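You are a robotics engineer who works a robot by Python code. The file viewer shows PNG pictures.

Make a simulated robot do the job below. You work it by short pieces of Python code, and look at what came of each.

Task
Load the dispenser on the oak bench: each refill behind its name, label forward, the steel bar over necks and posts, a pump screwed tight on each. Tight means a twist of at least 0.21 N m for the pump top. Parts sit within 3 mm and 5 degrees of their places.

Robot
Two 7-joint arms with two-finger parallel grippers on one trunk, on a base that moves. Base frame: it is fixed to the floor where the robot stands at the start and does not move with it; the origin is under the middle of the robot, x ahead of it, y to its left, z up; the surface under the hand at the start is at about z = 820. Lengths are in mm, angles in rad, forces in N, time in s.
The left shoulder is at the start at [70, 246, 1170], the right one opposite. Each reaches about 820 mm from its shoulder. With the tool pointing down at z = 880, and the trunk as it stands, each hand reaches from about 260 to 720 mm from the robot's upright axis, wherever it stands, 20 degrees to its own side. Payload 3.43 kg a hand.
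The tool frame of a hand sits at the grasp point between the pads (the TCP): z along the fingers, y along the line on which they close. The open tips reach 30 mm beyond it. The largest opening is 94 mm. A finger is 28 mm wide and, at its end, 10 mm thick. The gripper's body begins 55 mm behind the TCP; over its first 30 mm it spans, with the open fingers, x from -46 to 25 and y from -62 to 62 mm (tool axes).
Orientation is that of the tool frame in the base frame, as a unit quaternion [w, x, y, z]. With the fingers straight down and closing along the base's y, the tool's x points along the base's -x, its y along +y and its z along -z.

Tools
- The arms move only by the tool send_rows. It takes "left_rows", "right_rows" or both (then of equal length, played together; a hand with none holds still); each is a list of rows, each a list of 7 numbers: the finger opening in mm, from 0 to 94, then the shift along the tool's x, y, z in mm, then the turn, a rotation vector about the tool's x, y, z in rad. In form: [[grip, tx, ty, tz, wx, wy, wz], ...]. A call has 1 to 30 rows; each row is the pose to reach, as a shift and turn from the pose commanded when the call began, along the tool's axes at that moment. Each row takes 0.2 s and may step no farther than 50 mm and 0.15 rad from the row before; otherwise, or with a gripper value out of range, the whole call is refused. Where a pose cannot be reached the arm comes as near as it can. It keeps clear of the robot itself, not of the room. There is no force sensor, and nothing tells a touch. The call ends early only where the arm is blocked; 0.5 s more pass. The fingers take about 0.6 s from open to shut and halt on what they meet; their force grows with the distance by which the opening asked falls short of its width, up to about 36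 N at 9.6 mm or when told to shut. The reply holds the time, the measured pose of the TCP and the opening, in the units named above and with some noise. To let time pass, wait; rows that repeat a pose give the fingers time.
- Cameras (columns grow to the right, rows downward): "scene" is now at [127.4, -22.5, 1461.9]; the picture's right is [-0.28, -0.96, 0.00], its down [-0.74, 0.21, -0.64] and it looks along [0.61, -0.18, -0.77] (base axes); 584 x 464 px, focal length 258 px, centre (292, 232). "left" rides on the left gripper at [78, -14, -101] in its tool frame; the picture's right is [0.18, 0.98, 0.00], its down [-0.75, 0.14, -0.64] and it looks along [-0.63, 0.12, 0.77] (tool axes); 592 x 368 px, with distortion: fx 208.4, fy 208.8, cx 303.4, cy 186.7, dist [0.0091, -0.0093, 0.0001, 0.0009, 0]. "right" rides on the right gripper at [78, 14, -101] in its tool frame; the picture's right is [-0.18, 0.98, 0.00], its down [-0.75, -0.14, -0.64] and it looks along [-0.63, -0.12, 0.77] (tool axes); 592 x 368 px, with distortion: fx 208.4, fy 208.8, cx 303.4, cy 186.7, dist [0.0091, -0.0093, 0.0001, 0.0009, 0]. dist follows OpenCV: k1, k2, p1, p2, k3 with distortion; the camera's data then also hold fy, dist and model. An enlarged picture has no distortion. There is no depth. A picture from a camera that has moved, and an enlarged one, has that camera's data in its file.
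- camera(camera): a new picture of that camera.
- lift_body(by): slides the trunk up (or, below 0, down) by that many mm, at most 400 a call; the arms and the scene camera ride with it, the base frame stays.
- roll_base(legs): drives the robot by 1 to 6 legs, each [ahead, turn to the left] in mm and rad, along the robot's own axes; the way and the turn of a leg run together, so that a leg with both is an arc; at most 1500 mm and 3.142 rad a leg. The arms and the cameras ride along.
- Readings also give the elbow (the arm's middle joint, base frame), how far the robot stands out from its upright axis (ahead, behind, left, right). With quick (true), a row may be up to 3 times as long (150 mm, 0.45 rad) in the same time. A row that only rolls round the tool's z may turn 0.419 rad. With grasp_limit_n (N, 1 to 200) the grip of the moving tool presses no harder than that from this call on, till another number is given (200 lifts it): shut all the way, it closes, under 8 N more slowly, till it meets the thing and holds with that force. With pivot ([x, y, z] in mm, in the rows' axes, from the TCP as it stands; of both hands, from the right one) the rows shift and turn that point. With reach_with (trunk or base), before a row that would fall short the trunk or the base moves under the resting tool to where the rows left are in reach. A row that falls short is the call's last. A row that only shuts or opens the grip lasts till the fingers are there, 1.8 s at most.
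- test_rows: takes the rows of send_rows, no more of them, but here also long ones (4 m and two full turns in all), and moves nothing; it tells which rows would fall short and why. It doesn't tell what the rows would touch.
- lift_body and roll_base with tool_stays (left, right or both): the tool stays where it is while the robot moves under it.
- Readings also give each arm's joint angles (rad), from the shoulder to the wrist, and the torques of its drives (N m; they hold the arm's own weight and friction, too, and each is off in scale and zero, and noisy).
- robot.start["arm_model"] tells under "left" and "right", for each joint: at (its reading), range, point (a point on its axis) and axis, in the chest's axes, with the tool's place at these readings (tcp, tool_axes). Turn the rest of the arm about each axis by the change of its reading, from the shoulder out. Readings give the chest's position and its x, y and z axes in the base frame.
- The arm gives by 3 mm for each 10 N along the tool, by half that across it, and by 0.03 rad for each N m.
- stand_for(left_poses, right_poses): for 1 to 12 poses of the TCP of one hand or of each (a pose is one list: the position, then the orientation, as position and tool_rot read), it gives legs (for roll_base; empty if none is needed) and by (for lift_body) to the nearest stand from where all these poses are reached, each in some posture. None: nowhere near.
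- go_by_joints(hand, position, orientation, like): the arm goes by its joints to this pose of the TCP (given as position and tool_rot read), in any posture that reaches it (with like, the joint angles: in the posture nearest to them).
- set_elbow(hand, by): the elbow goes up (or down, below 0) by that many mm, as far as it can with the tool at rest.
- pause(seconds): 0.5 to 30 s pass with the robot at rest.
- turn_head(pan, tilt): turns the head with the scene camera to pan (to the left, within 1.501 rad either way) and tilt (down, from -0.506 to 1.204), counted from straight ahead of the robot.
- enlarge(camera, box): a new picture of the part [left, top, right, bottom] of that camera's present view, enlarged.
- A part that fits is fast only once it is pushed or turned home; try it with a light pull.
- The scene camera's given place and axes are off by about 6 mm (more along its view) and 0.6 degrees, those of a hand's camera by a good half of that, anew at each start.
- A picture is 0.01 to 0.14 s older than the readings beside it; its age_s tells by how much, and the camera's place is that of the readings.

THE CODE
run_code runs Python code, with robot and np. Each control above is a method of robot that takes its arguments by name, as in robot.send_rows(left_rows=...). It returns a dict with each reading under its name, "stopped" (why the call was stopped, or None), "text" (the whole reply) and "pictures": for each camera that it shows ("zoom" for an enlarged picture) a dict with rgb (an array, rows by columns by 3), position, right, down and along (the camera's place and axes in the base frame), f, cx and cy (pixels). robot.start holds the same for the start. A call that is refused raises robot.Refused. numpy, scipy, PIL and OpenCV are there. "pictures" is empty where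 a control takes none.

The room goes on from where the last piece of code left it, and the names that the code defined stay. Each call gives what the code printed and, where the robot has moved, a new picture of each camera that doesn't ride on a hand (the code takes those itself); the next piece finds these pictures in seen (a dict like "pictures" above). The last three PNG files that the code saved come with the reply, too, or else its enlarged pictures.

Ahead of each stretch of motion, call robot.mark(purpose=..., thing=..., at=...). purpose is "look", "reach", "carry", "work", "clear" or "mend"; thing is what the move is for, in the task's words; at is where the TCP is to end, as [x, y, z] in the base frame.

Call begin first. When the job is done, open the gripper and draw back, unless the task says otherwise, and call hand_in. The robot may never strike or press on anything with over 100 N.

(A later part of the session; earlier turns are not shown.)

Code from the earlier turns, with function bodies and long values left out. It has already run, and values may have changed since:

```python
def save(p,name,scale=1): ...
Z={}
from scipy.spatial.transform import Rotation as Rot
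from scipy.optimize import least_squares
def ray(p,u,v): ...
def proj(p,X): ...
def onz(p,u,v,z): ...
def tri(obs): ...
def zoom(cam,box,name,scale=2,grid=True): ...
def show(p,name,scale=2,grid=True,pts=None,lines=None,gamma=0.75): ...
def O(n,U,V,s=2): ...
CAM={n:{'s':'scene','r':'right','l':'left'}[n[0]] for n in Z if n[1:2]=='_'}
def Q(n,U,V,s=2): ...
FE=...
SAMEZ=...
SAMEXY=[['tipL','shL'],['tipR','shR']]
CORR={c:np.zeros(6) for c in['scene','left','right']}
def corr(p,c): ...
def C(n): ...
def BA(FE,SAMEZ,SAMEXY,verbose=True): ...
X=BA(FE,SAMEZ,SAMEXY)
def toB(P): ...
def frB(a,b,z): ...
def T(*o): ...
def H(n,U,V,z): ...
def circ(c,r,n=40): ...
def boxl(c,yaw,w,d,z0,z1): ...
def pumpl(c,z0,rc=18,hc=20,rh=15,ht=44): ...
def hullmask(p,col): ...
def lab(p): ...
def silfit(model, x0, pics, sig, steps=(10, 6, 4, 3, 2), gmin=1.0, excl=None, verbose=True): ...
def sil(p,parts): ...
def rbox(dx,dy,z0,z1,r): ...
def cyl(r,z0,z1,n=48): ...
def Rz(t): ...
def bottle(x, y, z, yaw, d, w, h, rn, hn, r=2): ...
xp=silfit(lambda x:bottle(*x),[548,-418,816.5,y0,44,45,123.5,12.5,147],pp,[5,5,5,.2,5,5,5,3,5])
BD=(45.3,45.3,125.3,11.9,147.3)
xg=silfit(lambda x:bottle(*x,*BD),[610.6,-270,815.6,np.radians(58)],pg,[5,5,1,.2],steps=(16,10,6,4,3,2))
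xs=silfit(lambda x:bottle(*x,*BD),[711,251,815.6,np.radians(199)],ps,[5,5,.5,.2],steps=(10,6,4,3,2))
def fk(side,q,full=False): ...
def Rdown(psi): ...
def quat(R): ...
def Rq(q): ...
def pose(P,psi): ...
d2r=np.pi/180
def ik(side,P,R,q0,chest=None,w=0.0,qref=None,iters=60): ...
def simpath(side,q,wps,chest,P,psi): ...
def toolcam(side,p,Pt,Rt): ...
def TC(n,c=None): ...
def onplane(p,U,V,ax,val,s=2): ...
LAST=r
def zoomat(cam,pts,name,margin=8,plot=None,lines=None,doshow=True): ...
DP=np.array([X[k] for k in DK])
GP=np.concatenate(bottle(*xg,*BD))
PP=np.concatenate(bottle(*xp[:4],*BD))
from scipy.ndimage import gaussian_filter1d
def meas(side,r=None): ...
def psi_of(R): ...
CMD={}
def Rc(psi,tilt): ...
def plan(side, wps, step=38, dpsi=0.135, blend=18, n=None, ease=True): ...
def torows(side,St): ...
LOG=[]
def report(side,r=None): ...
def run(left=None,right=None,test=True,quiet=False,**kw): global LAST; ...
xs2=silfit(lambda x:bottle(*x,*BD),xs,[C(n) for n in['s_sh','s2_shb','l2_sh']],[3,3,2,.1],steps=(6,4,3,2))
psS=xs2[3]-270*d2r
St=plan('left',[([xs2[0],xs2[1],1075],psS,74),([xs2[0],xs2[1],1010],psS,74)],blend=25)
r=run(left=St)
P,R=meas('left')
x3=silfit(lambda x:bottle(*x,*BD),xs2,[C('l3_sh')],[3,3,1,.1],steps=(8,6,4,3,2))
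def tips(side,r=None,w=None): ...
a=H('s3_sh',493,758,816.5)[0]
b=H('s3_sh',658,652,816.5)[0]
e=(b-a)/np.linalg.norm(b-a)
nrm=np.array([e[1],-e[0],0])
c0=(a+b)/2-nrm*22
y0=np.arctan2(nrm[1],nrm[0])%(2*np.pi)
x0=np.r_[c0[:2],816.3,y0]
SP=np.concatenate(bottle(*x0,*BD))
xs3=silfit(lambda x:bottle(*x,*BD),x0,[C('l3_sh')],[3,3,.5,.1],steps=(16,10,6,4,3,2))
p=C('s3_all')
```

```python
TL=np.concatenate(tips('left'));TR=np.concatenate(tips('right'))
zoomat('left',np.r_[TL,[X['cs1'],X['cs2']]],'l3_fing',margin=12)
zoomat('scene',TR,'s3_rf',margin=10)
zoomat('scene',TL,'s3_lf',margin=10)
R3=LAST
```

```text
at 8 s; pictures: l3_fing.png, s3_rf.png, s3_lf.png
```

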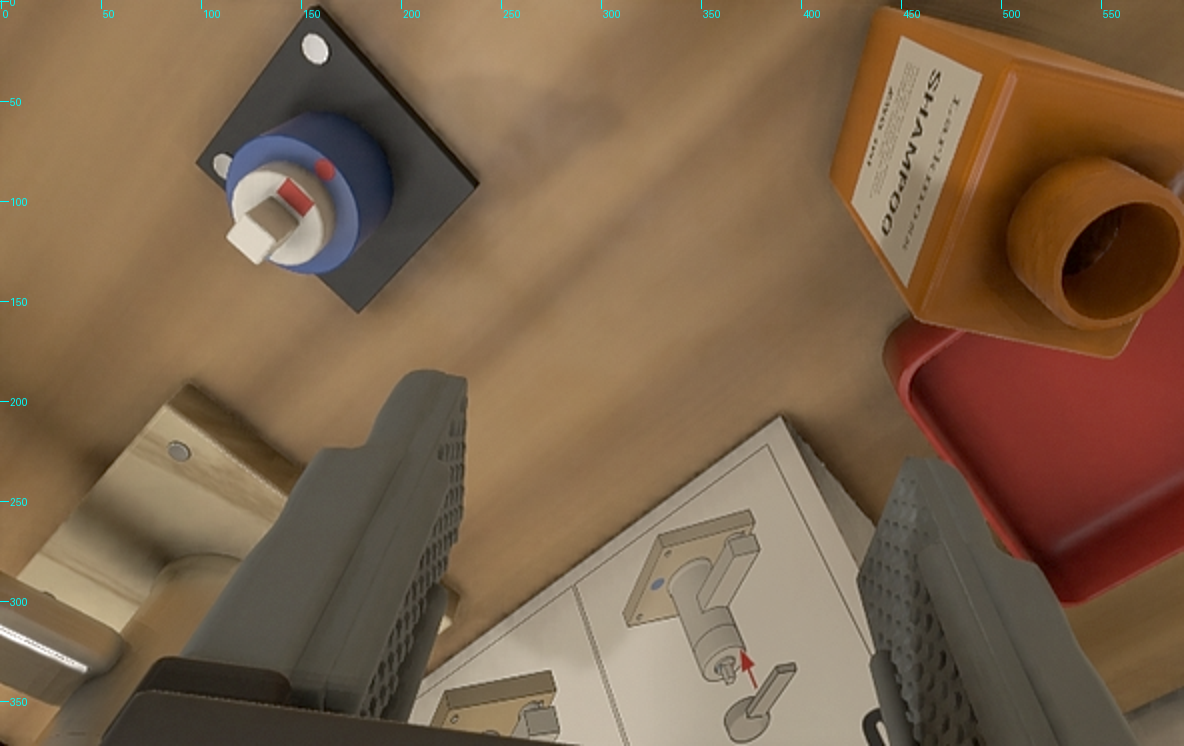

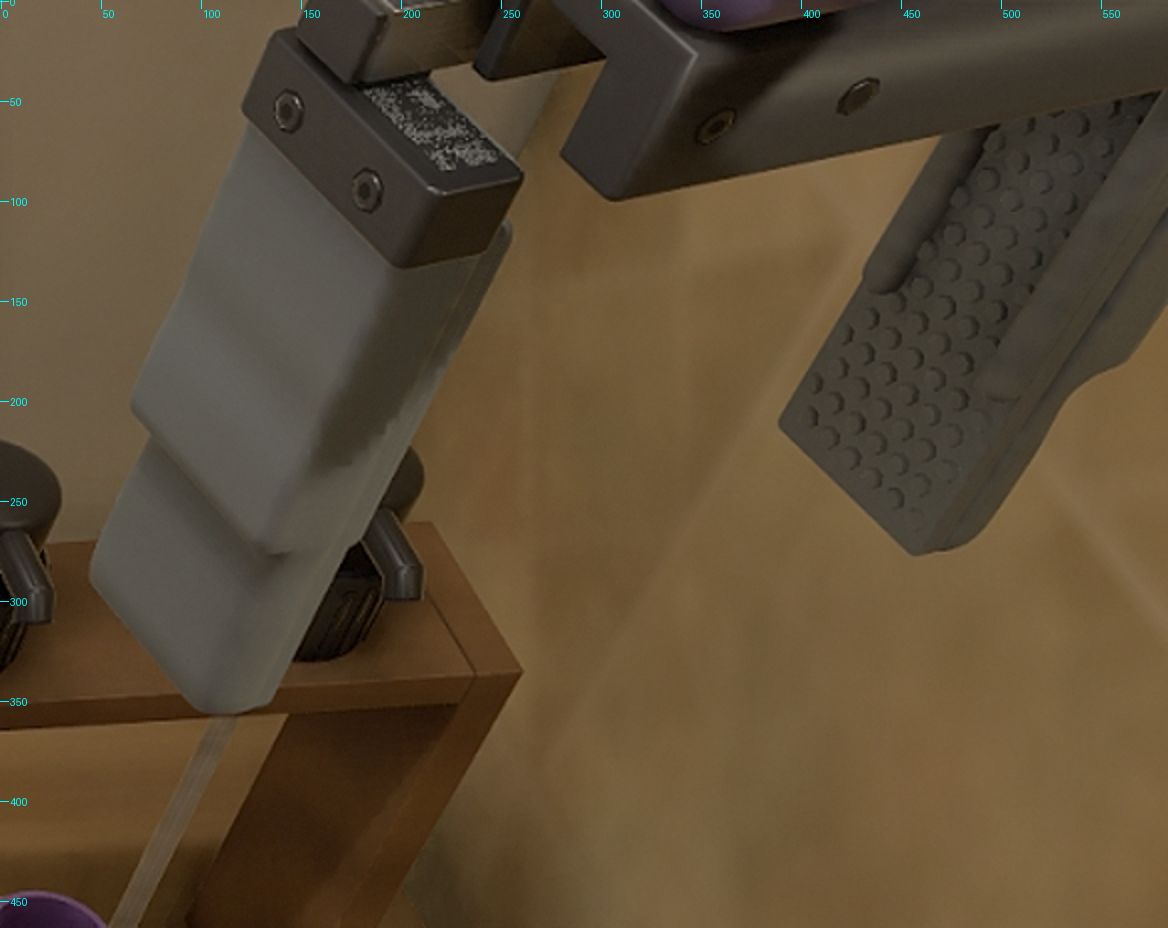

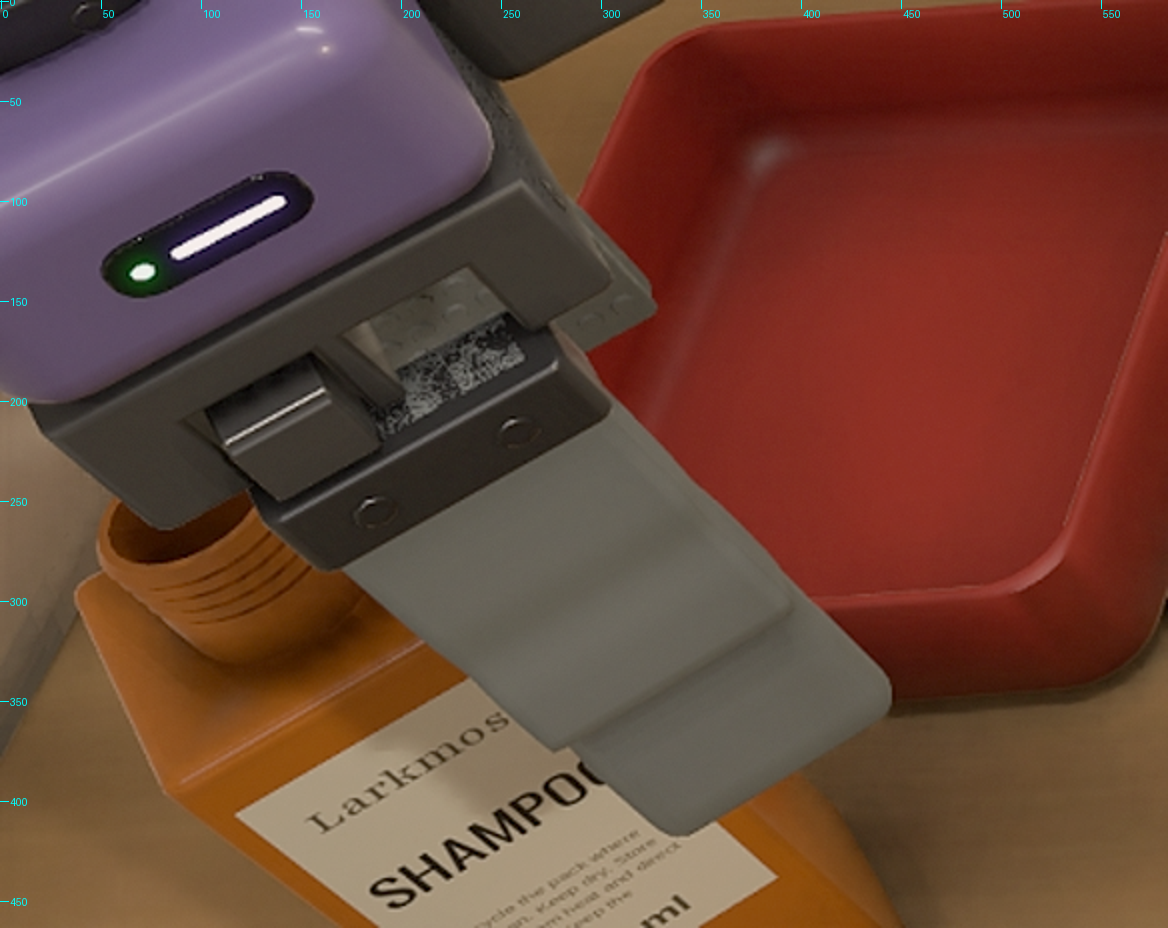

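```python
def mk(side):
    s=1 if side=='right' else -1
    r=np.array([-s*0.1852,0.9827,0]);al=np.array([-0.6310,-s*0.1190,0.7666]);r/=np.linalg.norm(r);al-=r*(al@r);al/=np.linalg.norm(al)
    return dict(position=np.array([77.6,s*14.1,-100.6]),right=r,down=np.cross(al,r),along=al)
NOM={s:mk(s) for s in('left','right')}
def Mof(p):
    M=np.array([p['right'],p['down'],p['along']],float).T;U_,_,V_=np.linalg.svd(M);return U_@V_
def toolof(side,p):
    R=Mof(p)@Mof(NOM[side]).T;return np.array(p['position'])-R@NOM[side]['position'],R
def ekey(n): return (CAM[n],)+tuple(np.round(np.r_[Z[n]['position'],Z[n]['along']*1000],1))
zoomat('right',TR,'r3_fing',margin=12,doshow=False)
for s,n in(('left','l3_fing'),('right','r3_fing')): print(toolof(s,Z[n])[0].round(1),meas(s)[0],Rot.from_matrix(toolof(s,Z[n])[1]@meas(s)[1].T).as_rotvec().round(4))
def add(n,**kw):
    for k,(U,V) in kw.items(): FE.setdefault(k,[]).append(Q(n,U,V))
add('l3_fing',cs1=(315,48),ts1=(178,451),labTL=(981,73),labBL=(902,37),labBR=(851,206))
add('s3_sh',labTL=(335,497),labBL=(611,712),labBR=(859,558))
add('s2_sh',cs1=(497,830),cs2=(695,814),ts1=(1087,597))
add('s2_disp',screwL=(79,729),screwR=(974,657),tipL=(105,272),tipR=(1096,200),p1BL=(153,421),p1BR=(326,409),p2BL=(404,404),p2BR=(577,391),p3BL=(653,383),p3BR=(823,369),p1FL=(178,582),p1FR=(361,568),p2FL=(442,561),p2FR=(622,547),p3FL=(702,541),p3FR=(882,526),barF=(1052,28),bar1=(1111,148))
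add('r2_disp',screwR=(38,33),screwL=(843,50),tipR=(52,269),tipL=(1136,290),ts2=(1055,526),p3FR=(131,141),p3FL=(297,145),p2FR=(370,146),p2FL=(535,149),p1FR=(608,151),p1FL=(773,153),p3BR=(123,332),p3BL=(272,335),p2BR=(339,336),p2BL=(489,339),p1BR=(557,340),p1BL=(704,343))
FE['ts2']=[o for o in FE['ts2'] if o[0]!='r2_disp'];add('r2_disp',ts3=(1055,526))
add('r2_green',rackscrew=(110,657));add('l2_green',rackscrew=(425,699))
SAMEZ.append(['labBL','labBR']);SAMEXY.append(['labTL','labBL'])
# tool features: (picture, side, hand picture giving the tool pose, opening, kind, sx, sy, U, V)
TF=[]
def addT(n,side,hn,w,L):
    for k,sx,sy,U,V in L: TF.append((n,side,hn,w,k,sx,sy,U/2-.5,V/2-.5))
addT('r_fing','right','r_fing',94,[('t',1,-1,325,199),('t',-1,-1,372,297),('t',1,1,790,118),('t',-1,1,787,238),('s2',0,-1,102,573),('s1',0,-1,275,554),('s1',0,1,747,505),('s2',0,1,966,482)])
addT('l_fing','left','l_fing',94,[('t',1,-1,387,163),('t',-1,-1,388,284),('t',1,1,838,243),('t',-1,1,793,341),('s2',0,-1,215,502),('s1',0,-1,424,527),('s1',0,1,876,579),('s2',0,1,1044,598)])
addT('l3_fing','left','l3_fing',74,[('t',1,-1,467,378),('t',1,1,905,458),('t',-1,1,857,579)])
addT('s_fing','right','r_fing',94,[('t',1,-1,655,688),('t',-1,-1,563,599),('s2',0,1,517,394),('s1',0,1,617,373),('s1',0,-1,851,326),('s2',0,-1,945,307),('h',-1,1,226,384),('h',1,1,280,439)])
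addT('s3_rf','right','r3_fing',94,[('t',1,-1,915,555),('t',-1,-1,778,424),('s2',0,1,715,126),('s1',0,1,858,96),('h',-1,1,288,110),('h',1,1,367,191)])
addT('s3_lf','left','l3_fing',74,[('t',-1,1,658,307),('h',1,-1,375,512),('h',-1,-1,518,431)])
G0=np.array([13.5,0,30,25.5,22,40,-62,8,14,-48.]);GS=np.array([1,.6,.7,1,3,3,3,3,3,4.]);G=G0.copy()
def tpt(G,k,sx,sy,w):
    if k=='t': return np.array([sx*G[0],sy*(w/2+G[1]),G[2]])
    if k=='s1': return np.array([G[3],sy*G[4],G[6]])
    if k=='s2': return np.array([G[3],sy*G[5],G[6]])
    if k=='h': return np.array([sx*G[7],sy*(w/2+G[8]),G[9]])
EP={}
def C(n,ep=True):
    p=Z[n]
    if ep and ekey(n) in EP: p=corr(p,EP[ekey(n)])
    return corr(p,CORR[CAM[n]])
def BA2(verbose=False):
    global G
    keys=[k for k in FE if len(FE[k])>1];cams=['scene','left','right']
    X0=np.array([X[k] if k in X else tri([(C(n),u,v) for n,u,v in FE[k]])[0] for k in keys])
    sig={'scene':[5,5,8,.009,.009,.009],'left':[3,3,4,.005,.005,.005],'right':[3,3,4,.005,.005,.005]}
    names=sorted({n for k in keys for n,_,_ in FE[k]})
    ek={n:ekey(n) for n in set(names)|{t[0] for t in TF}|{t[2] for t in TF}};eps=sorted(set(ek.values()));ne=len(eps)
    idx={n:np.array([(i,u,v) for i,k in enumerate(keys) for m,u,v in FE[k] if m==n]) for n in names}
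    grp={}
    for t in TF: grp.setdefault(t[:4],[]).append(t[4:])
    es=np.array([.5,.5,.5,.0008,.0008,.0008])
    zi=[[keys.index(k) for k in g] for g in SAMEZ];xi=[[keys.index(k) for k in g] for g in SAMEXY]
    def res(x):
        cs={c:x[6*i:6*i+6] for i,c in enumerate(cams)};Gx=x[18:28];E=dict(zip(eps,x[28:28+6*ne].reshape(-1,6)));Xx=x[28+6*ne:].reshape(-1,3);r=[]
        pe={n:corr(Z[n],E[ek[n]]) for n in ek};pc={n:corr(pe[n],cs[CAM[n]]) for n in ek}
        for n in names:
            a=idx[n];r.append(((proj(pc[n],Xx[a[:,0].astype(int)])-a[:,1:])/0.7).ravel())
        for (n,side,hn,w),L in grp.items():
            P,R=toolof(side,pe[hn]);W=np.array([P+R@tpt(Gx,k,sx,sy,w) for k,sx,sy,u,v in L])
            r.append(((proj(pc[n],W)-np.array([l[3:] for l in L]))/np.array([[1.3 if l[0]=='t' else .7] for l in L])).ravel())
        for c in cams: r.append(cs[c]/sig[c])
        r.append((Gx-G0)/GS);r.append((x[28:28+6*ne].reshape(-1,6)/es).ravel())
        for g in zi: z=Xx[g,2];r.append((z-z.mean())/0.2)
        for g in xi: z=Xx[g,:2];r.append(((z-z.mean(0))/0.2).ravel())
        return np.concatenate(r)
    x0=np.r_[np.concatenate([CORR[c] for c in cams]),G,np.concatenate([EP.get(e,np.zeros(6)) for e in eps]),X0.ravel()]
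    s=least_squares(res,x0,loss='soft_l1',x_scale='jac',max_nfev=25)
    for i,c in enumerate(cams): CORR[c]=s.x[6*i:6*i+6];print(c,CORR[c][:3].round(1),np.degrees(CORR[c][3:]).round(2))
    G=s.x[18:28];print('G',G.round(1))
    for e,v in zip(eps,s.x[28:28+6*ne].reshape(-1,6)): EP[e]=v;print('  ',e[0],e[1:4],v[:3].round(1),(v[3:]*1000).round(1)) if verbose else None
    X.update(zip(keys,s.x[28+6*ne:].reshape(-1,3)))
    print('rms',np.sqrt(np.mean(s.fun**2)).round(2),'max',abs(s.fun).max().round(1))
BA2(True)
for k in['shL','shR','tipL','p1BL','p3FR','neckG','neckP','bar2','tube1','tube3','rackscrew','cs1']: print(k,X[k].round(1),toB(X[k]))
xs3=silfit(lambda x:bottle(*x,*BD),xs3,[C('l3_sh')],[3,3,3,.1],steps=(6,4,3,2));print(xs3,np.degrees(xs3[3]),toB(xs3[:3]))
for n in['l3_sh','s3_sh']: show(C(n),n,lines=sil(C(n),bottle(*xs3,*BD)))
```

```text
[ 708.9  250.5 1011.4] [ 710.9  251.  1011.9] [ 0.      0.0005 -0.0011]
[ 485.8 -380.7 1150.4] [ 486.9 -381.5 1150.6] [ 0.0006  0.0004 -0.0008]
scene [-2.1 -4.3  1.7] [ 0.25 -0.62  0.17]
left [-1.1  2.1 -0.5] [ 0.47  0.   -0.13]
right [1.7 0.4 1.5] [-0.09 -0.1  -0.21]
G [ 13.6   0.8  30.2  24.2  21.7  39.5 -63.7   7.6  16.5 -48.3]
   left (np.float64(409.6), np.float64(-46.2), np.float64(1323.8)) [ 0.2 -0.  -0.8] [ 0.3  0.1 -0.1]
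   left (np.float64(541.0), np.float64(-50.3), np.float64(1323.4)) [-0.1  0.  -0. ] [-0.  -0.1 -0.1]
   left (np.float64(671.4), np.float64(319.7), np.float64(1112.2)) [-0.   0.   0.3] [-0.1  0.1 -0. ]
   right (np.float64(334.2), np.float64(-367.7), np.float64(1251.1)) [-0.1 -0.4 -0. ] [-0.2  0.3  0.1]
   right (np.float64(411.6), np.float64(-354.1), np.float64(1251.0)) [0.3 0.7 0.1] [-0.1  0.1  0.1]
   right (np.float64(413.2), np.float64(-355.2), np.float64(1251.0)) [ 0.  -0.1  0.1] [ 0.3 -0.2  0.1]
   scene (np.float64(127.4), np.float64(-22.5), np.float64(1461.9)) [-0.  -0.1  0.1] [ 0.   0.1 -0.1]
   scene (np.float64(266.8), np.float64(19.3), np.float64(1461.9)) [-0.2  0.   0.1] [-0.1 -0.4 -0.4]
   scene (np.float64(267.2), np.float64(19.9), np.float64(1461.5)) [ 0.2  0.1 -0.1] [0.1 0.2 0.6]
rms 0.44 max 2.2
shL [ 514.3 -140.6  954.9] [4.000e-01 1.182e+02 9.549e+02]
shR [ 430.3 -359.1  954.9] [ 7.000e-01 -1.159e+02  9.549e+02]
tipL [ 514.3 -140.6  985. ] [4.000e-01 1.182e+02 9.850e+02]
p1BL [ 528.  -169.9  864.2] [ 23.7  95.8 864.2]
p3FR [ 416.9 -329.8  864.2] [-22.4 -93.3 864.2]
neckG [ 611.1 -268.8  965.8] [136.9  33.4 965.8]
neckP [ 549.  -416.2  965.8] [ 132.  -126.4  965.8]
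bar2 [ 425.9 -467.6  838.2] [  35.7 -218.7  838.2]
tube1 [ 663.  -409.   834.4] [235.8 -78.6 834.4]
tube3 [ 612.8 -539.9  834.4] [ 236.  -218.8  834.4]
rackscrew [ 681.9 -360.2  822.9] [235.9 -26.3 822.9]
cs1 [595.6 247.3 827.6] [-63.4 509.4 827.6]
n 110 med 0.21
[757.00411537 317.8451148  818.69900413   3.45069519] 197.71027063334327 [ 61.8 633.3 818.7]
at 8 s; pictures: l3_sh.png, s3_sh.png
```

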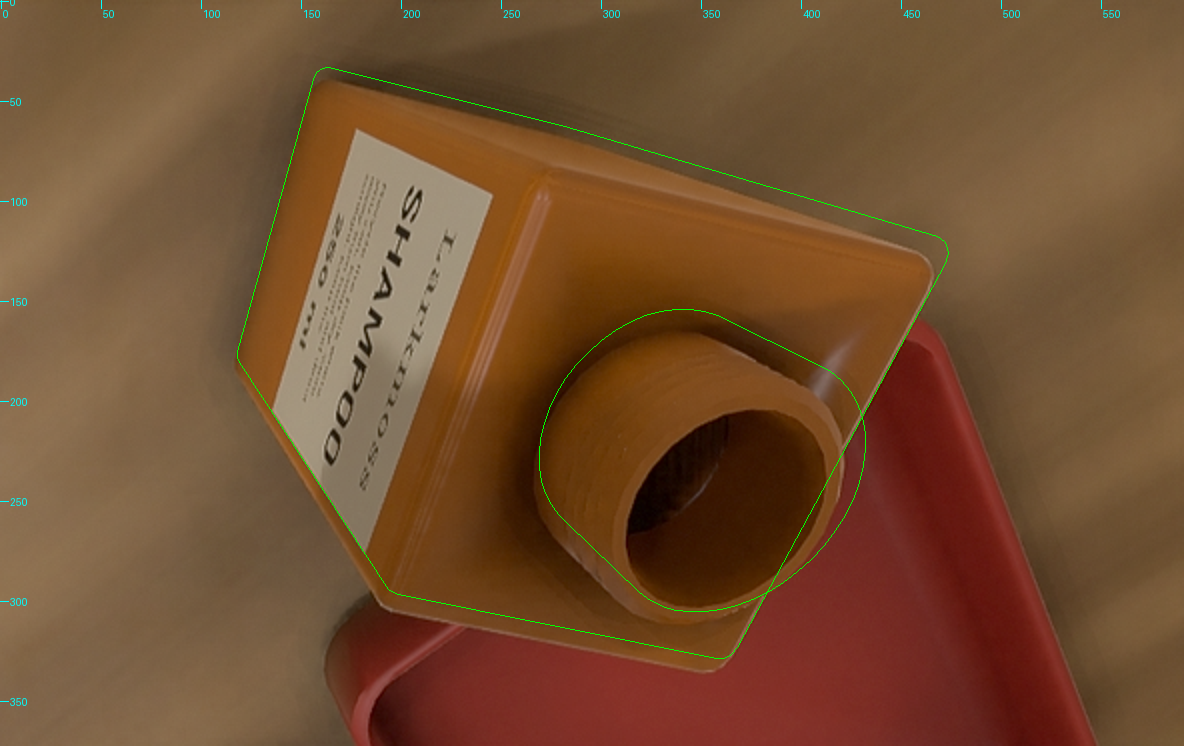

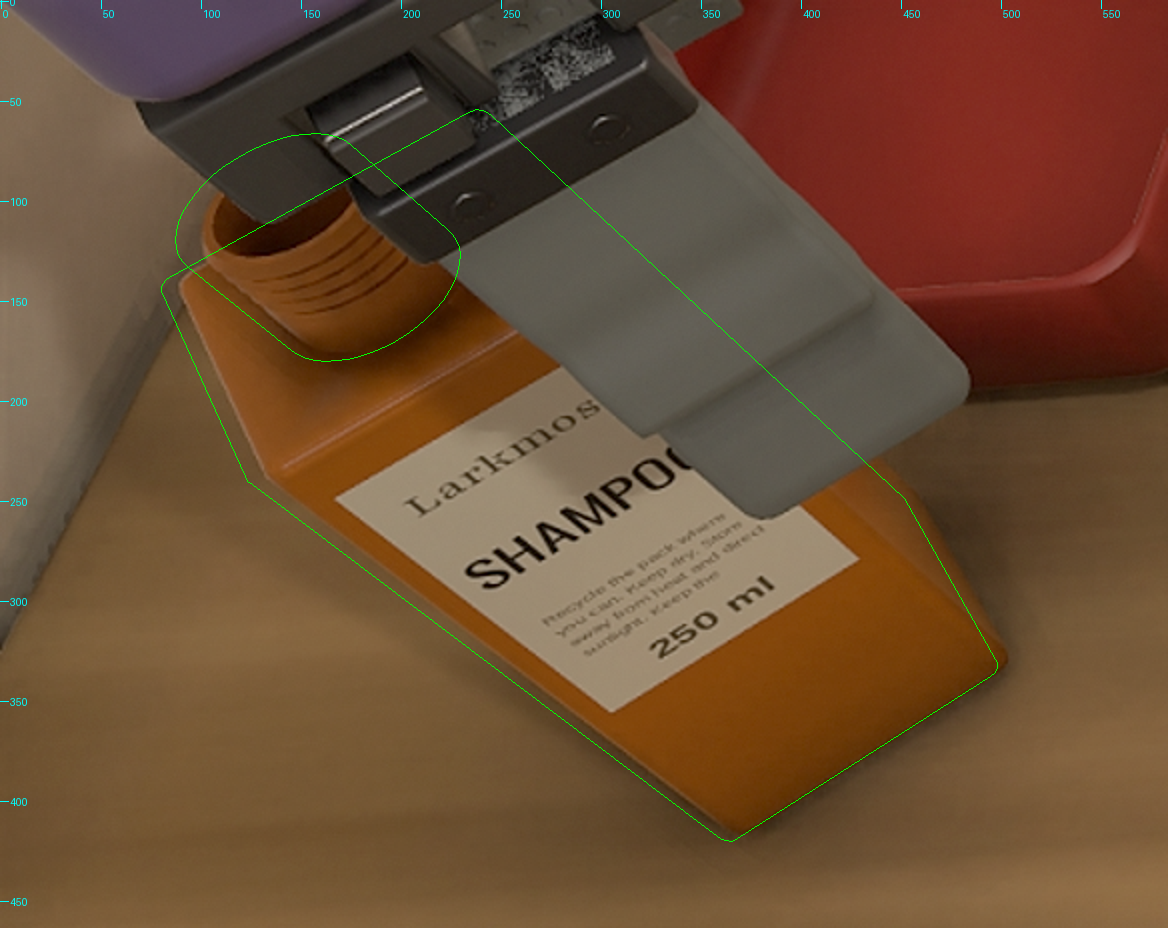

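```python
D0=(X['shL']+X['shR'])/2;bb=(X['shL']-X['shR']);bb[2]=0;bb/=np.linalg.norm(bb);aa=np.array([bb[1],-bb[0],0]);YAW=np.arctan2(aa[1],aa[0]);D0[2]=0;print(D0,np.degrees(YAW))
xs3=silfit(lambda x:bottle(*x,11.9,146.5),np.r_[757.3,315.8,818.7,3.457,45,45,125],[C('l3_sh')],[3,3,.5,.1,2,2,2],steps=(16,10,6,4,3,2));print(xs3,np.degrees(xs3[3]),toB(xs3[:3]))
for n in['l3_sh','s3_sh']: show(C(n),n,lines=sil(C(n),bottle(*xs3,11.9,146.5)))
print(toB(X['labTL']),H('s3_lf',890,712,819))
```

```text
[ 472.30370078 -249.82036809    0.        ] -21.02213388365642
n 241 med 0.24
[755.1711867  316.50032744 818.83384148   3.45463623  40.98906701
  43.86059715 132.25079489] 197.93607557663026 [ 60.9 630.1 818.8]
[ 33.2 630.6 933.5] (array([801.1, 292.2, 819. ]), array([112.4, 623.9, 819. ]))
at 8 s; pictures: l3_sh.png, s3_sh.png
```

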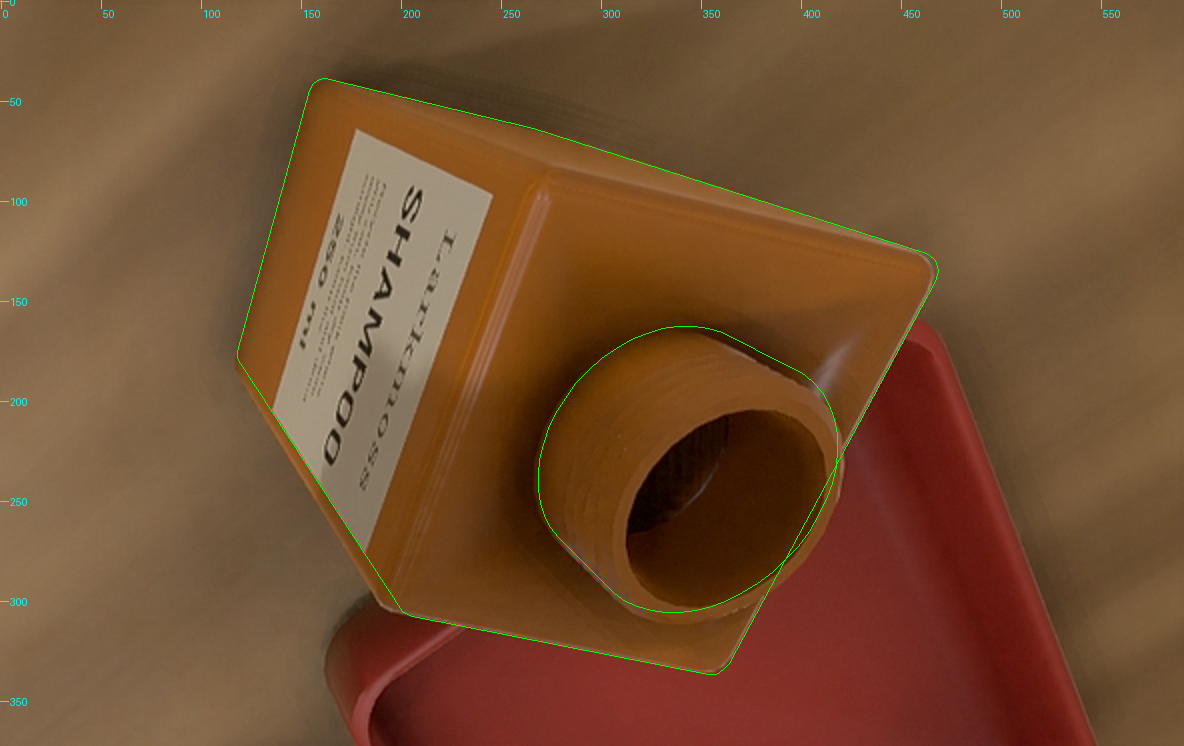

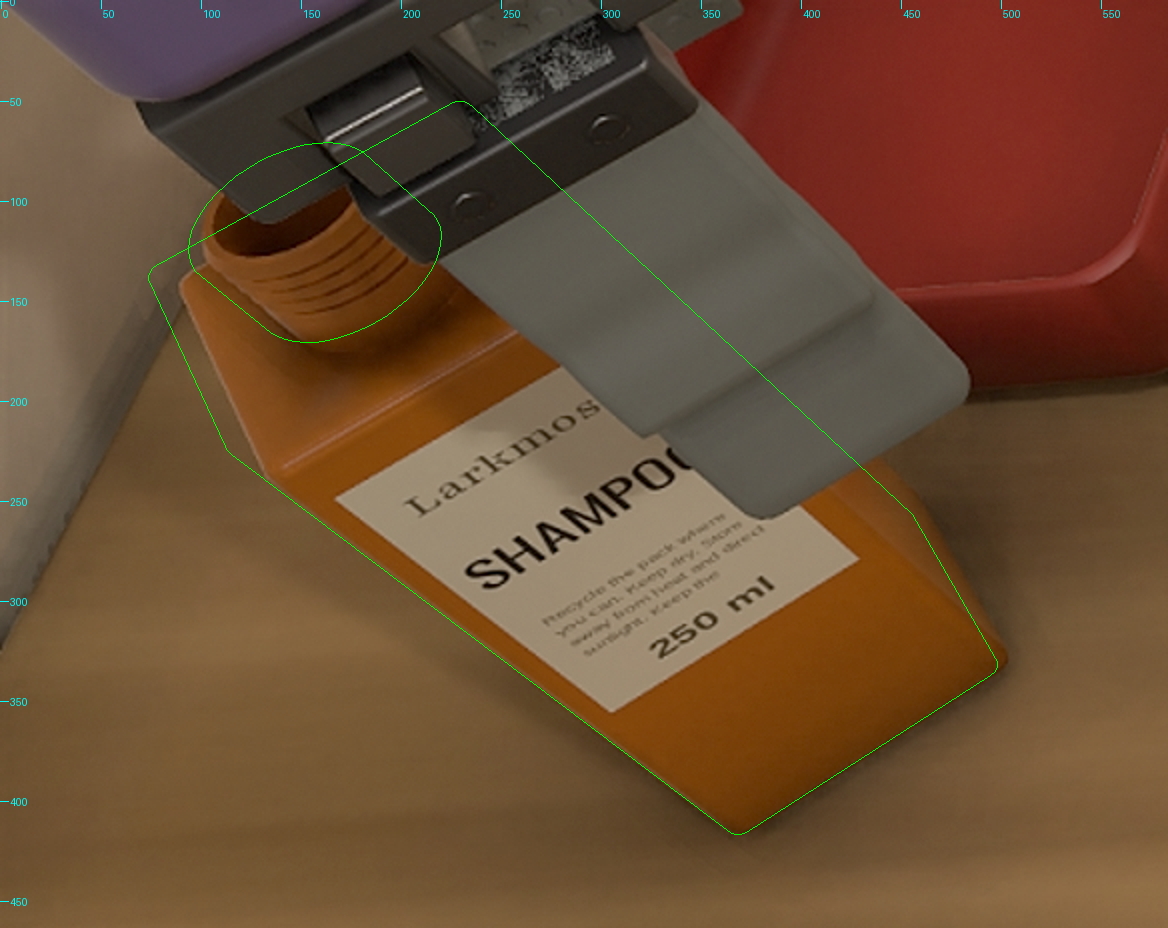

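```python
BD=(44.8,44.8,125.,11.8,146.5);ZB=818.7
ex=lambda pi,k,pt: ((pt[:,1]<0.85*pt[:,0]-45)|((pt[:,1]<62)))&(pt[:,1]<250) if pi==1 else np.zeros(len(pt),bool)
xs3=silfit(lambda x:bottle(*x,*BD),[757.5,315.3,ZB,3.457],[C('l3_sh'),C('s3_sh')],[3,3,.5,.1],steps=(8,6,4,3,2),excl=ex);print(xs3,np.degrees(xs3[3]),toB(xs3[:3]))
for n in['l3_sh','s3_sh']: show(C(n),n,lines=sil(C(n),bottle(*xs3,*BD)))
```

```text
n 422 med 0.54
[756.90613508 316.14849536 819.11469431   3.46044935] 198.26914293255396 [ 62.6 630.4 819.1]
at 8 s; pictures: l3_sh.png, s3_sh.png
```

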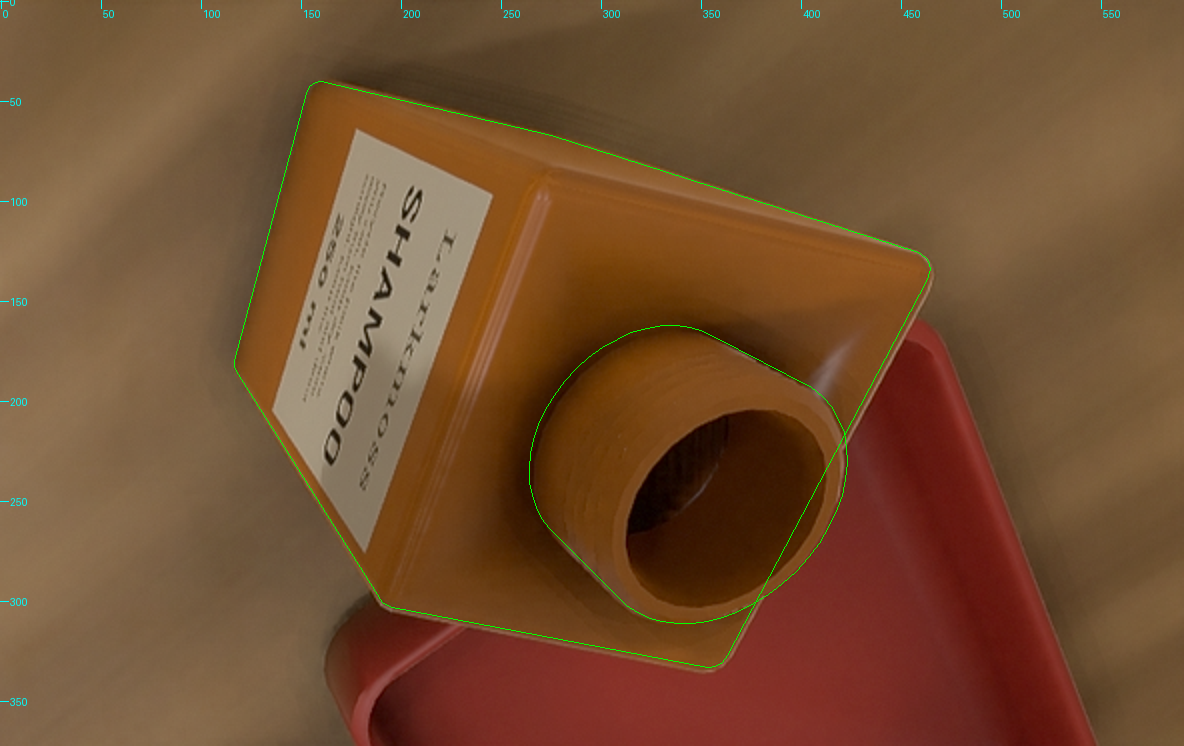

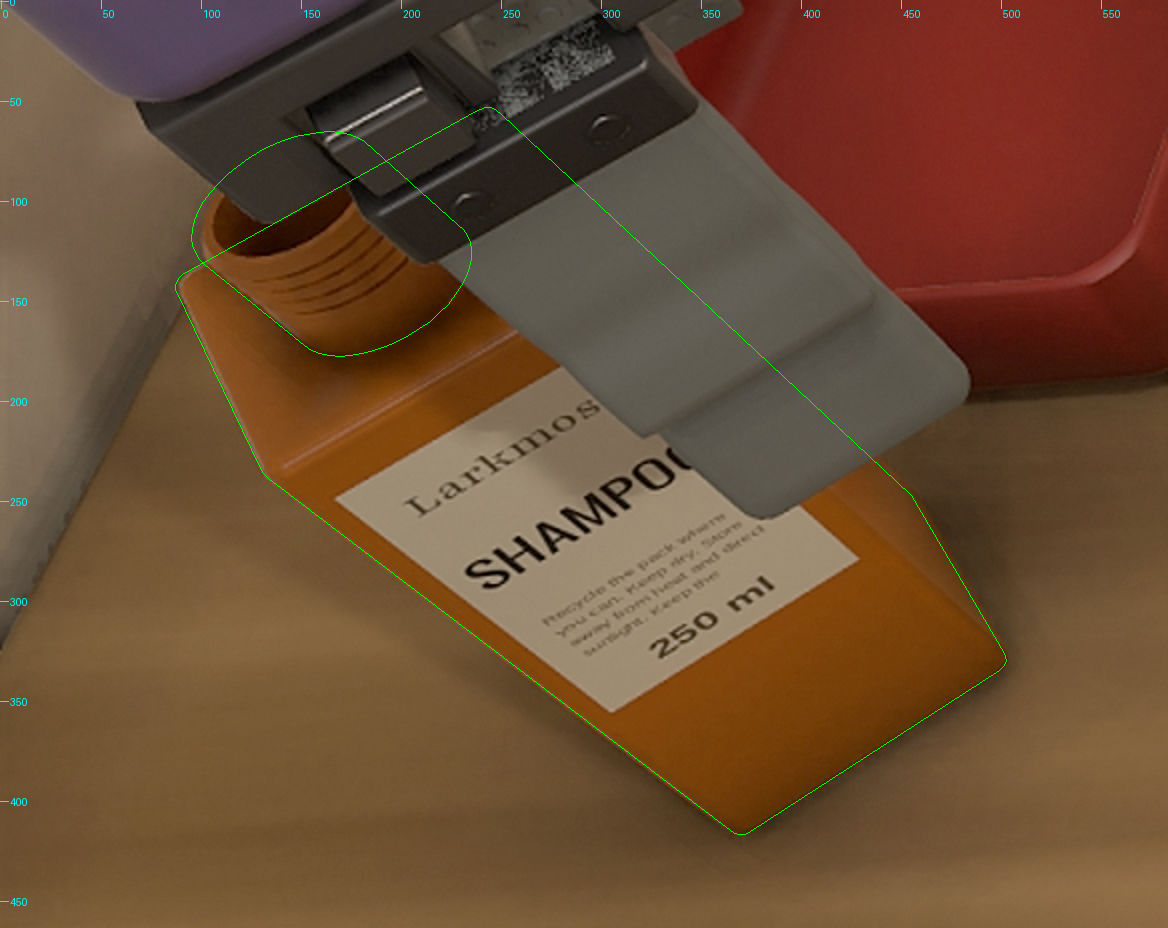

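```python
def chest(): return np.array(LAST['chest position']),np.array(LAST['chest axes']).T
def simSt(side,St,q=None,pr=True):
    ch=chest();q=np.array(LAST[side+'_joint angles']) if q is None else q;out=[]
    for s in St:
        q,e,er=ik(side,s[:3],Rc(s[3],s[5:]),q,ch,iters=20)
        pts=fk(side,q,True)[2]@ch[1].T+ch[0];out.append(np.r_[q,max(e,er*200),toB(pts[3])])
    out=np.array(out)
    if pr: print('q end',q.round(2),'maxerr %.1f'%out[:,7].max(),'elbow b range',out[:,9].min(),out[:,9].max(),'end',out[-1,8:],'j1max',out[:,0].max().round(2))
    return q
print(np.array(LAST['chest axes']))
ch=chest();print(ch[1]@fk('left',LAST['left_joint angles'])[0]+ch[0], ch[1].T@fk('left',LAST['left_joint angles'])[0]+ch[0])
for U,V in[(25,383),(108,222),(0,97)]:
    p=corr(seen['scene'],CORR['scene']);print(toB(onz(p,U,V,819)))
```

```text
[[ 0.9863 -0.165   0.    ]
 [ 0.165   0.9863  0.    ]
 [ 0.      0.      1.    ]]
[ 709.75303961  250.02655507 1013.25226879] [ 617.9079178   423.38461852 1013.25226879]
[-127.6  765.7  819. ]
[354.  766.1 819. ]
[1458.3 1806.4  819. ]
at 8 s; pictures: none, as the robot has not moved
```

```python
psS=198.1*d2r-270*d2r;PS=np.array([757.1,316.0,0])
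St=plan('left',[(PS+[0,0,1000],psS,74),(PS+[0,0,931],psS,74)],step=30,blend=8);print(St[:,:3].round(0))
q=simSt('left',St)
keep=dict(CMD['left']);CMD['left']=dict(P=St[-1,:3],psi=psS,g=0,tilt=np.zeros(2))
psP=YAW-np.pi/2
St2=plan('left',[(PS+[0,0,1050],psS,0),(frB(20,470,1160),psS-.15,0),(frB(0,150,1150),psP,0),(frB(0,70.3,1130),psP,0),(frB(0,70.3,990),psP,0)],blend=22)
simSt('left',St2,q);print(np.array([toB(s[:3]) for s in St2]))
CMD['left']=keep
```

```text
[[ 716.  259. 1009.]
 [ 727.  275. 1006.]
 [ 745.  299. 1003.]
 [ 757.  316.  990.]
 [ 757.  316.  961.]
 [ 757.  316.  941.]
 [ 757.  316.  931.]]
q end [ 2.06  0.83  0.7   1.46 -0.78 -1.35 -0.31] maxerr 0.0 elbow b range 657.1 665.3 end [-245.5  665.  1249.3] j1max 2.28
q end [ 1.86 -0.27  1.33  1.29 -0.72 -1.62  0.19] maxerr 0.0 elbow b range 366.8 665.3 end [-120.   377.7 1241.9] j1max 2.54
[[6.2900e+01 6.3030e+02 9.4350e+02]
 [6.2900e+01 6.3030e+02 9.6840e+02]
 [6.2800e+01 6.3020e+02 1.0058e+03]
 [6.1600e+01 6.2560e+02 1.0407e+03]
 [5.6100e+01 6.0490e+02 1.0666e+03]
 [4.8200e+01 5.7540e+02 1.0877e+03]
 [4.0100e+01 5.4530e+02 1.1084e+03]
 [3.2100e+01 5.1510e+02 1.1290e+03]
 [2.4400e+01 4.8450e+02 1.1483e+03]
 [1.9200e+01 4.5080e+02 1.1580e+03]
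 [1.6500e+01 4.1390e+02 1.1582e+03]
 [1.4200e+01 3.7650e+02 1.1571e+03]
 [1.1800e+01 3.3920e+02 1.1559e+03]
 [9.5000e+00 3.0180e+02 1.1547e+03]
 [7.2000e+00 2.6450e+02 1.1536e+03]
 [4.8000e+00 2.2710e+02 1.1524e+03]
 [2.5000e+00 1.8980e+02 1.1512e+03]
 [6.0000e-01 1.5270e+02 1.1485e+03]
 [0.0000e+00 1.1620e+02 1.1413e+03]
 [0.0000e+00 8.4400e+01 1.1288e+03]
 [0.0000e+00 7.1400e+01 1.1015e+03]
 [0.0000e+00 7.0300e+01 1.0649e+03]
 [0.0000e+00 7.0300e+01 1.0274e+03]
 [0.0000e+00 7.0300e+01 1.0025e+03]
 [0.0000e+00 7.0300e+01 9.9000e+02]]
at 8 s; pictures: none, as the robot has not moved
```

```python
np.set_printoptions(suppress=True,linewidth=160)
St=plan('left',[(PS+[0,0,1012],psS,74),(PS+[0,0,931.5],psS,70)],step=28,blend=7);print(St[:,:3].round(0))
robot.mark(purpose='reach',thing='shampoo refill',at=[757.1,316.0,931.5])
run(left=St)
SP=np.concatenate(bottle(*xs3,*BD))
zoomat('left',SP[SP[:,2]<950],'l4_sh',margin=15,doshow=False);zoomat('scene',SP,'s4_sh',margin=10,doshow=False)
for n in['l4_sh','s4_sh']: show(C(n),n,lines=sil(C(n),bottle(*xs3,*BD)))
```

```text
[[ 715.  259. 1010.]
 [ 726.  273. 1011.]
 [ 741.  295. 1011.]
 [ 756.  314. 1009.]
 [ 757.  316.  985.]
 [ 757.  316.  958.]
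 [ 757.  316.  940.]
 [ 757.  316.  932.]]
t 10.1 rows 8
left P [758.3 315.8 932.3] B [ 64.1 630.6 932.3] err [ 1.2 -0.2  0.8] rot [-0.0004  0.0028 -0.0021] psi -72.0 grip 71.1
   q [2.07, 0.817, 0.686, 1.457, -0.763, -1.344, -0.319] tq [16.43, -2.23, 6.0, -3.3, 0.06, 0.13, 0.08] elbowB [-244.3  664.6 1250. ] chest z 1170.9
at 10 s; pictures: scene, l4_sh.png, s4_sh.png
```

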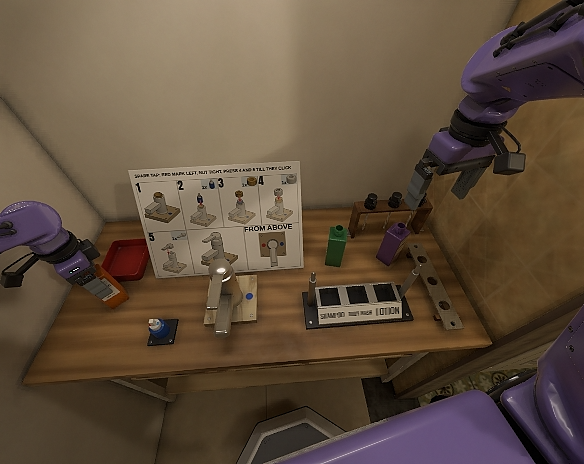

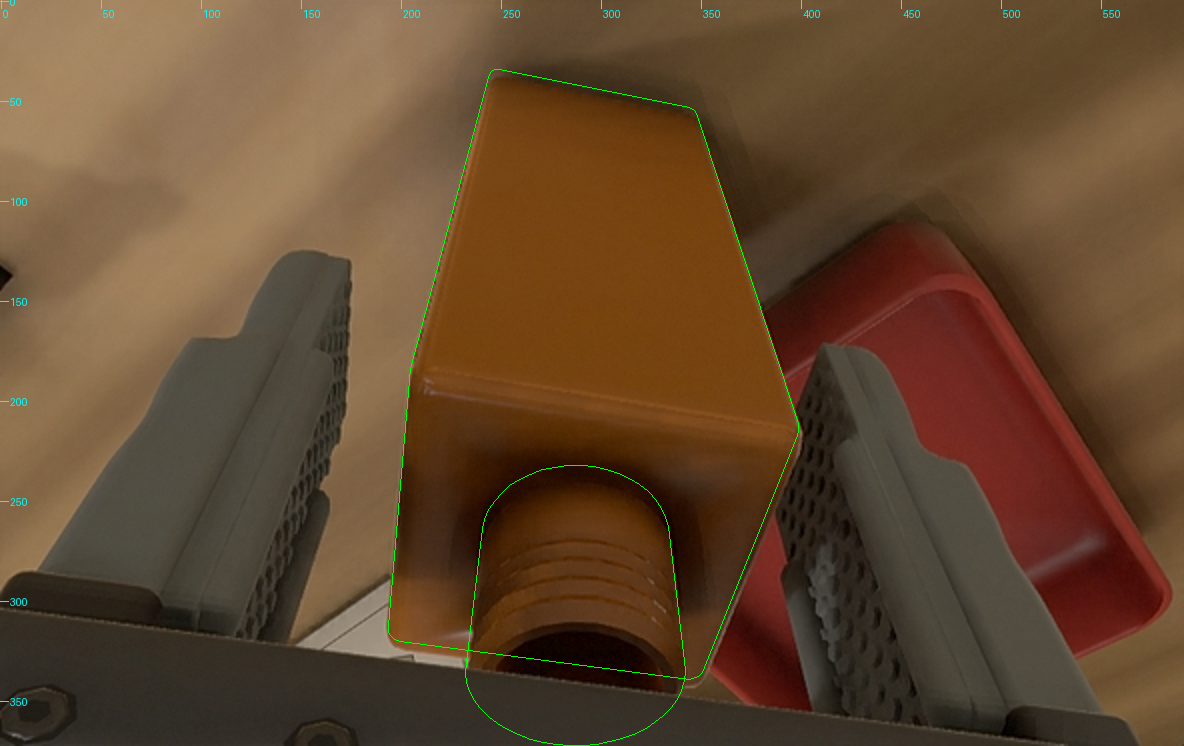

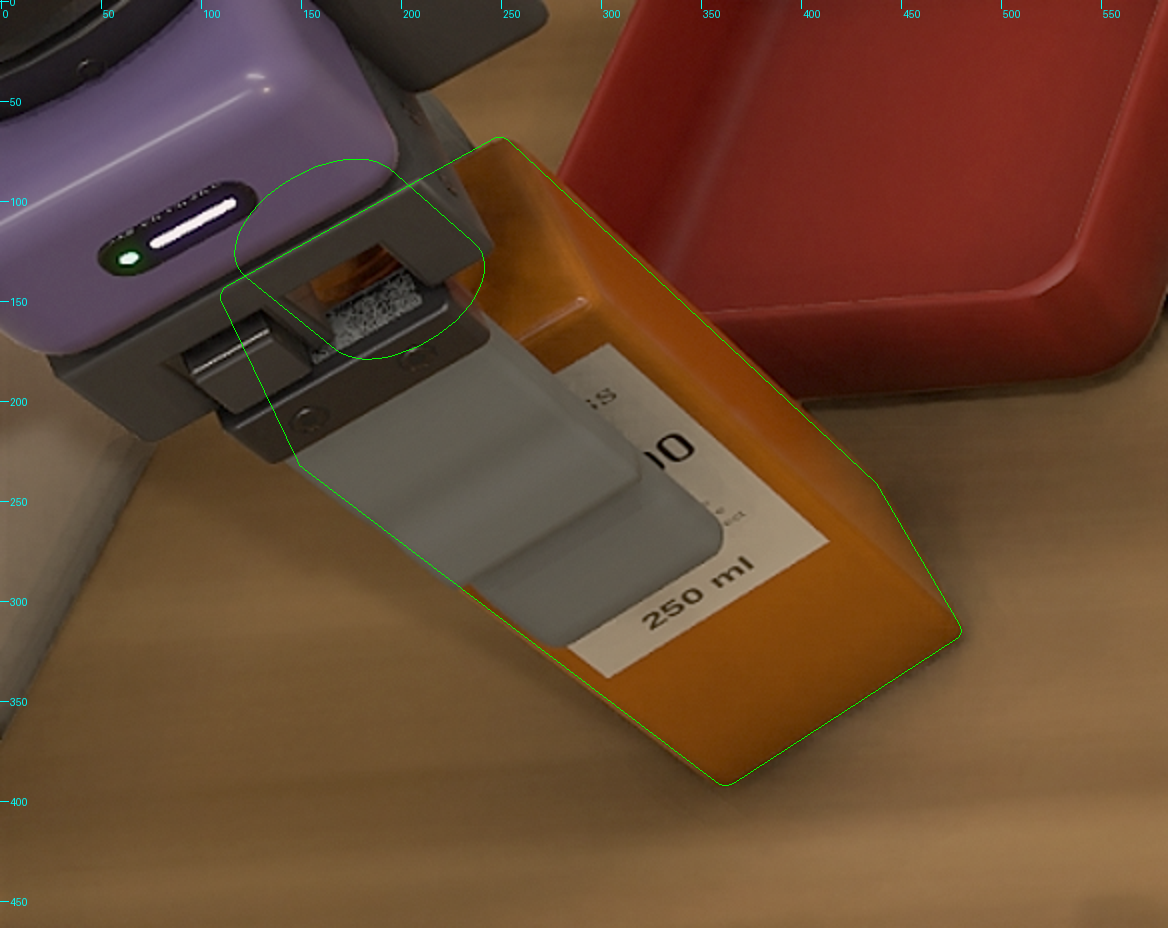

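```python
def grip(side,g,n=1,**kw):
    c=CMD[side];s=np.r_[c['P'],c['psi'],g,c['tilt']]
    return run(**{side:np.repeat(s[None],n,0)},test=False,**kw)
grip('left',0,grasp_limit_n=26)
assert 40<LAST['left_grip_width']<47
PB=[70.15,0,-70.15]
tgt=frB(0,PB[0],992)
robot.mark(purpose='carry',thing='shampoo refill',at=[float(v) for v in frB(0,PB[0],942)])
St2=plan('left',[(PS+[0,0,1050],psS,0),(frB(20,470,1160),psS-.15,0),(frB(0,150,1150),psP,0),(frB(0,PB[0],1130),psP,0),(tgt,psP,0)],blend=22)
run(left=St2)
def pocketl(b,z=864.2): return [np.array([frB(s*23.2,b+t*24.25,z) for s,t in[(1,1),(1,-1),(-1,-1),(-1,1),(1,1)]])]
P,R=meas('left');xb=np.r_[P[:2],P[2]-113.3,YAW+np.pi];BP=np.concatenate(bottle(*xb,*BD))
zoomat('left',np.r_[BP[BP[:,2]<xb[2]+126],pocketl(PB[0])[0]],'l5',margin=15,doshow=False)
zoomat('scene',np.r_[BP[BP[:,2]<xb[2]+126],pocketl(PB[0])[0]],'s5',margin=6,doshow=False)
zoomat('right',np.r_[BP[BP[:,2]<xb[2]+126],pocketl(PB[0])[0]],'r5',margin=10,doshow=False)
for n in['l5','s5','r5']: show(C(n),n,lines=sil(C(n),bottle(*xb,*BD))+pocketl(PB[0])+pocketl(PB[1]))
```

```text
t 11.9 rows 1
left P [758.4 316.3 932.1] B [ 64.  631.1 932.1] err [1.3 0.3 0.6] rot [-0.0004  0.0028 -0.0021] psi -72.0 grip 50.3
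   q [2.07, 0.819, 0.684, 1.457, -0.763, -1.344, -0.319] tq [17.38, -3.17, 6.97, -4.26, 0.12, 0.05, 0.09] elbowB [-244.3  664.6 1250. ] chest z 1169.0
Traceback (most recent call last):
  File "code34", line 6, in <module>
    assert 40<LAST['left_grip_width']<47
           ^^^^^^^^^^^^^^^^^^^^^^^^^^^^^
AssertionError
at 12 s; pictures: scene
```

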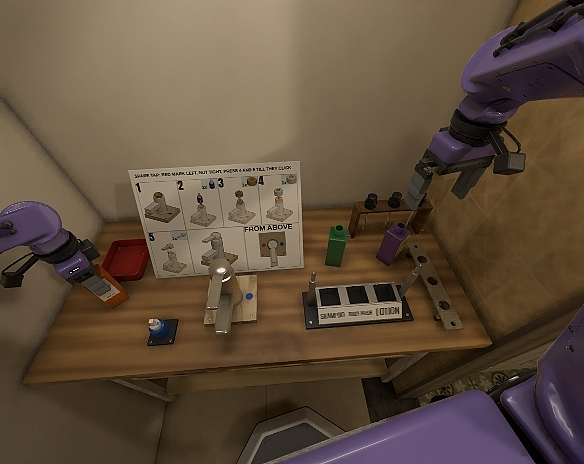

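```python
zoomat('left',SP[SP[:,2]<950],'l4b',margin=15,doshow=False);zoomat('scene',SP,'s4b',margin=10,doshow=False)
for n in['l4b','s4b']: show(C(n),n,lines=sil(C(n),bottle(*xs3,*BD)))
zoom('left',[240,170,370,255],'l4c')
```

```text
at 12 s; pictures: l4b.png, s4b.png, l4c.png
```

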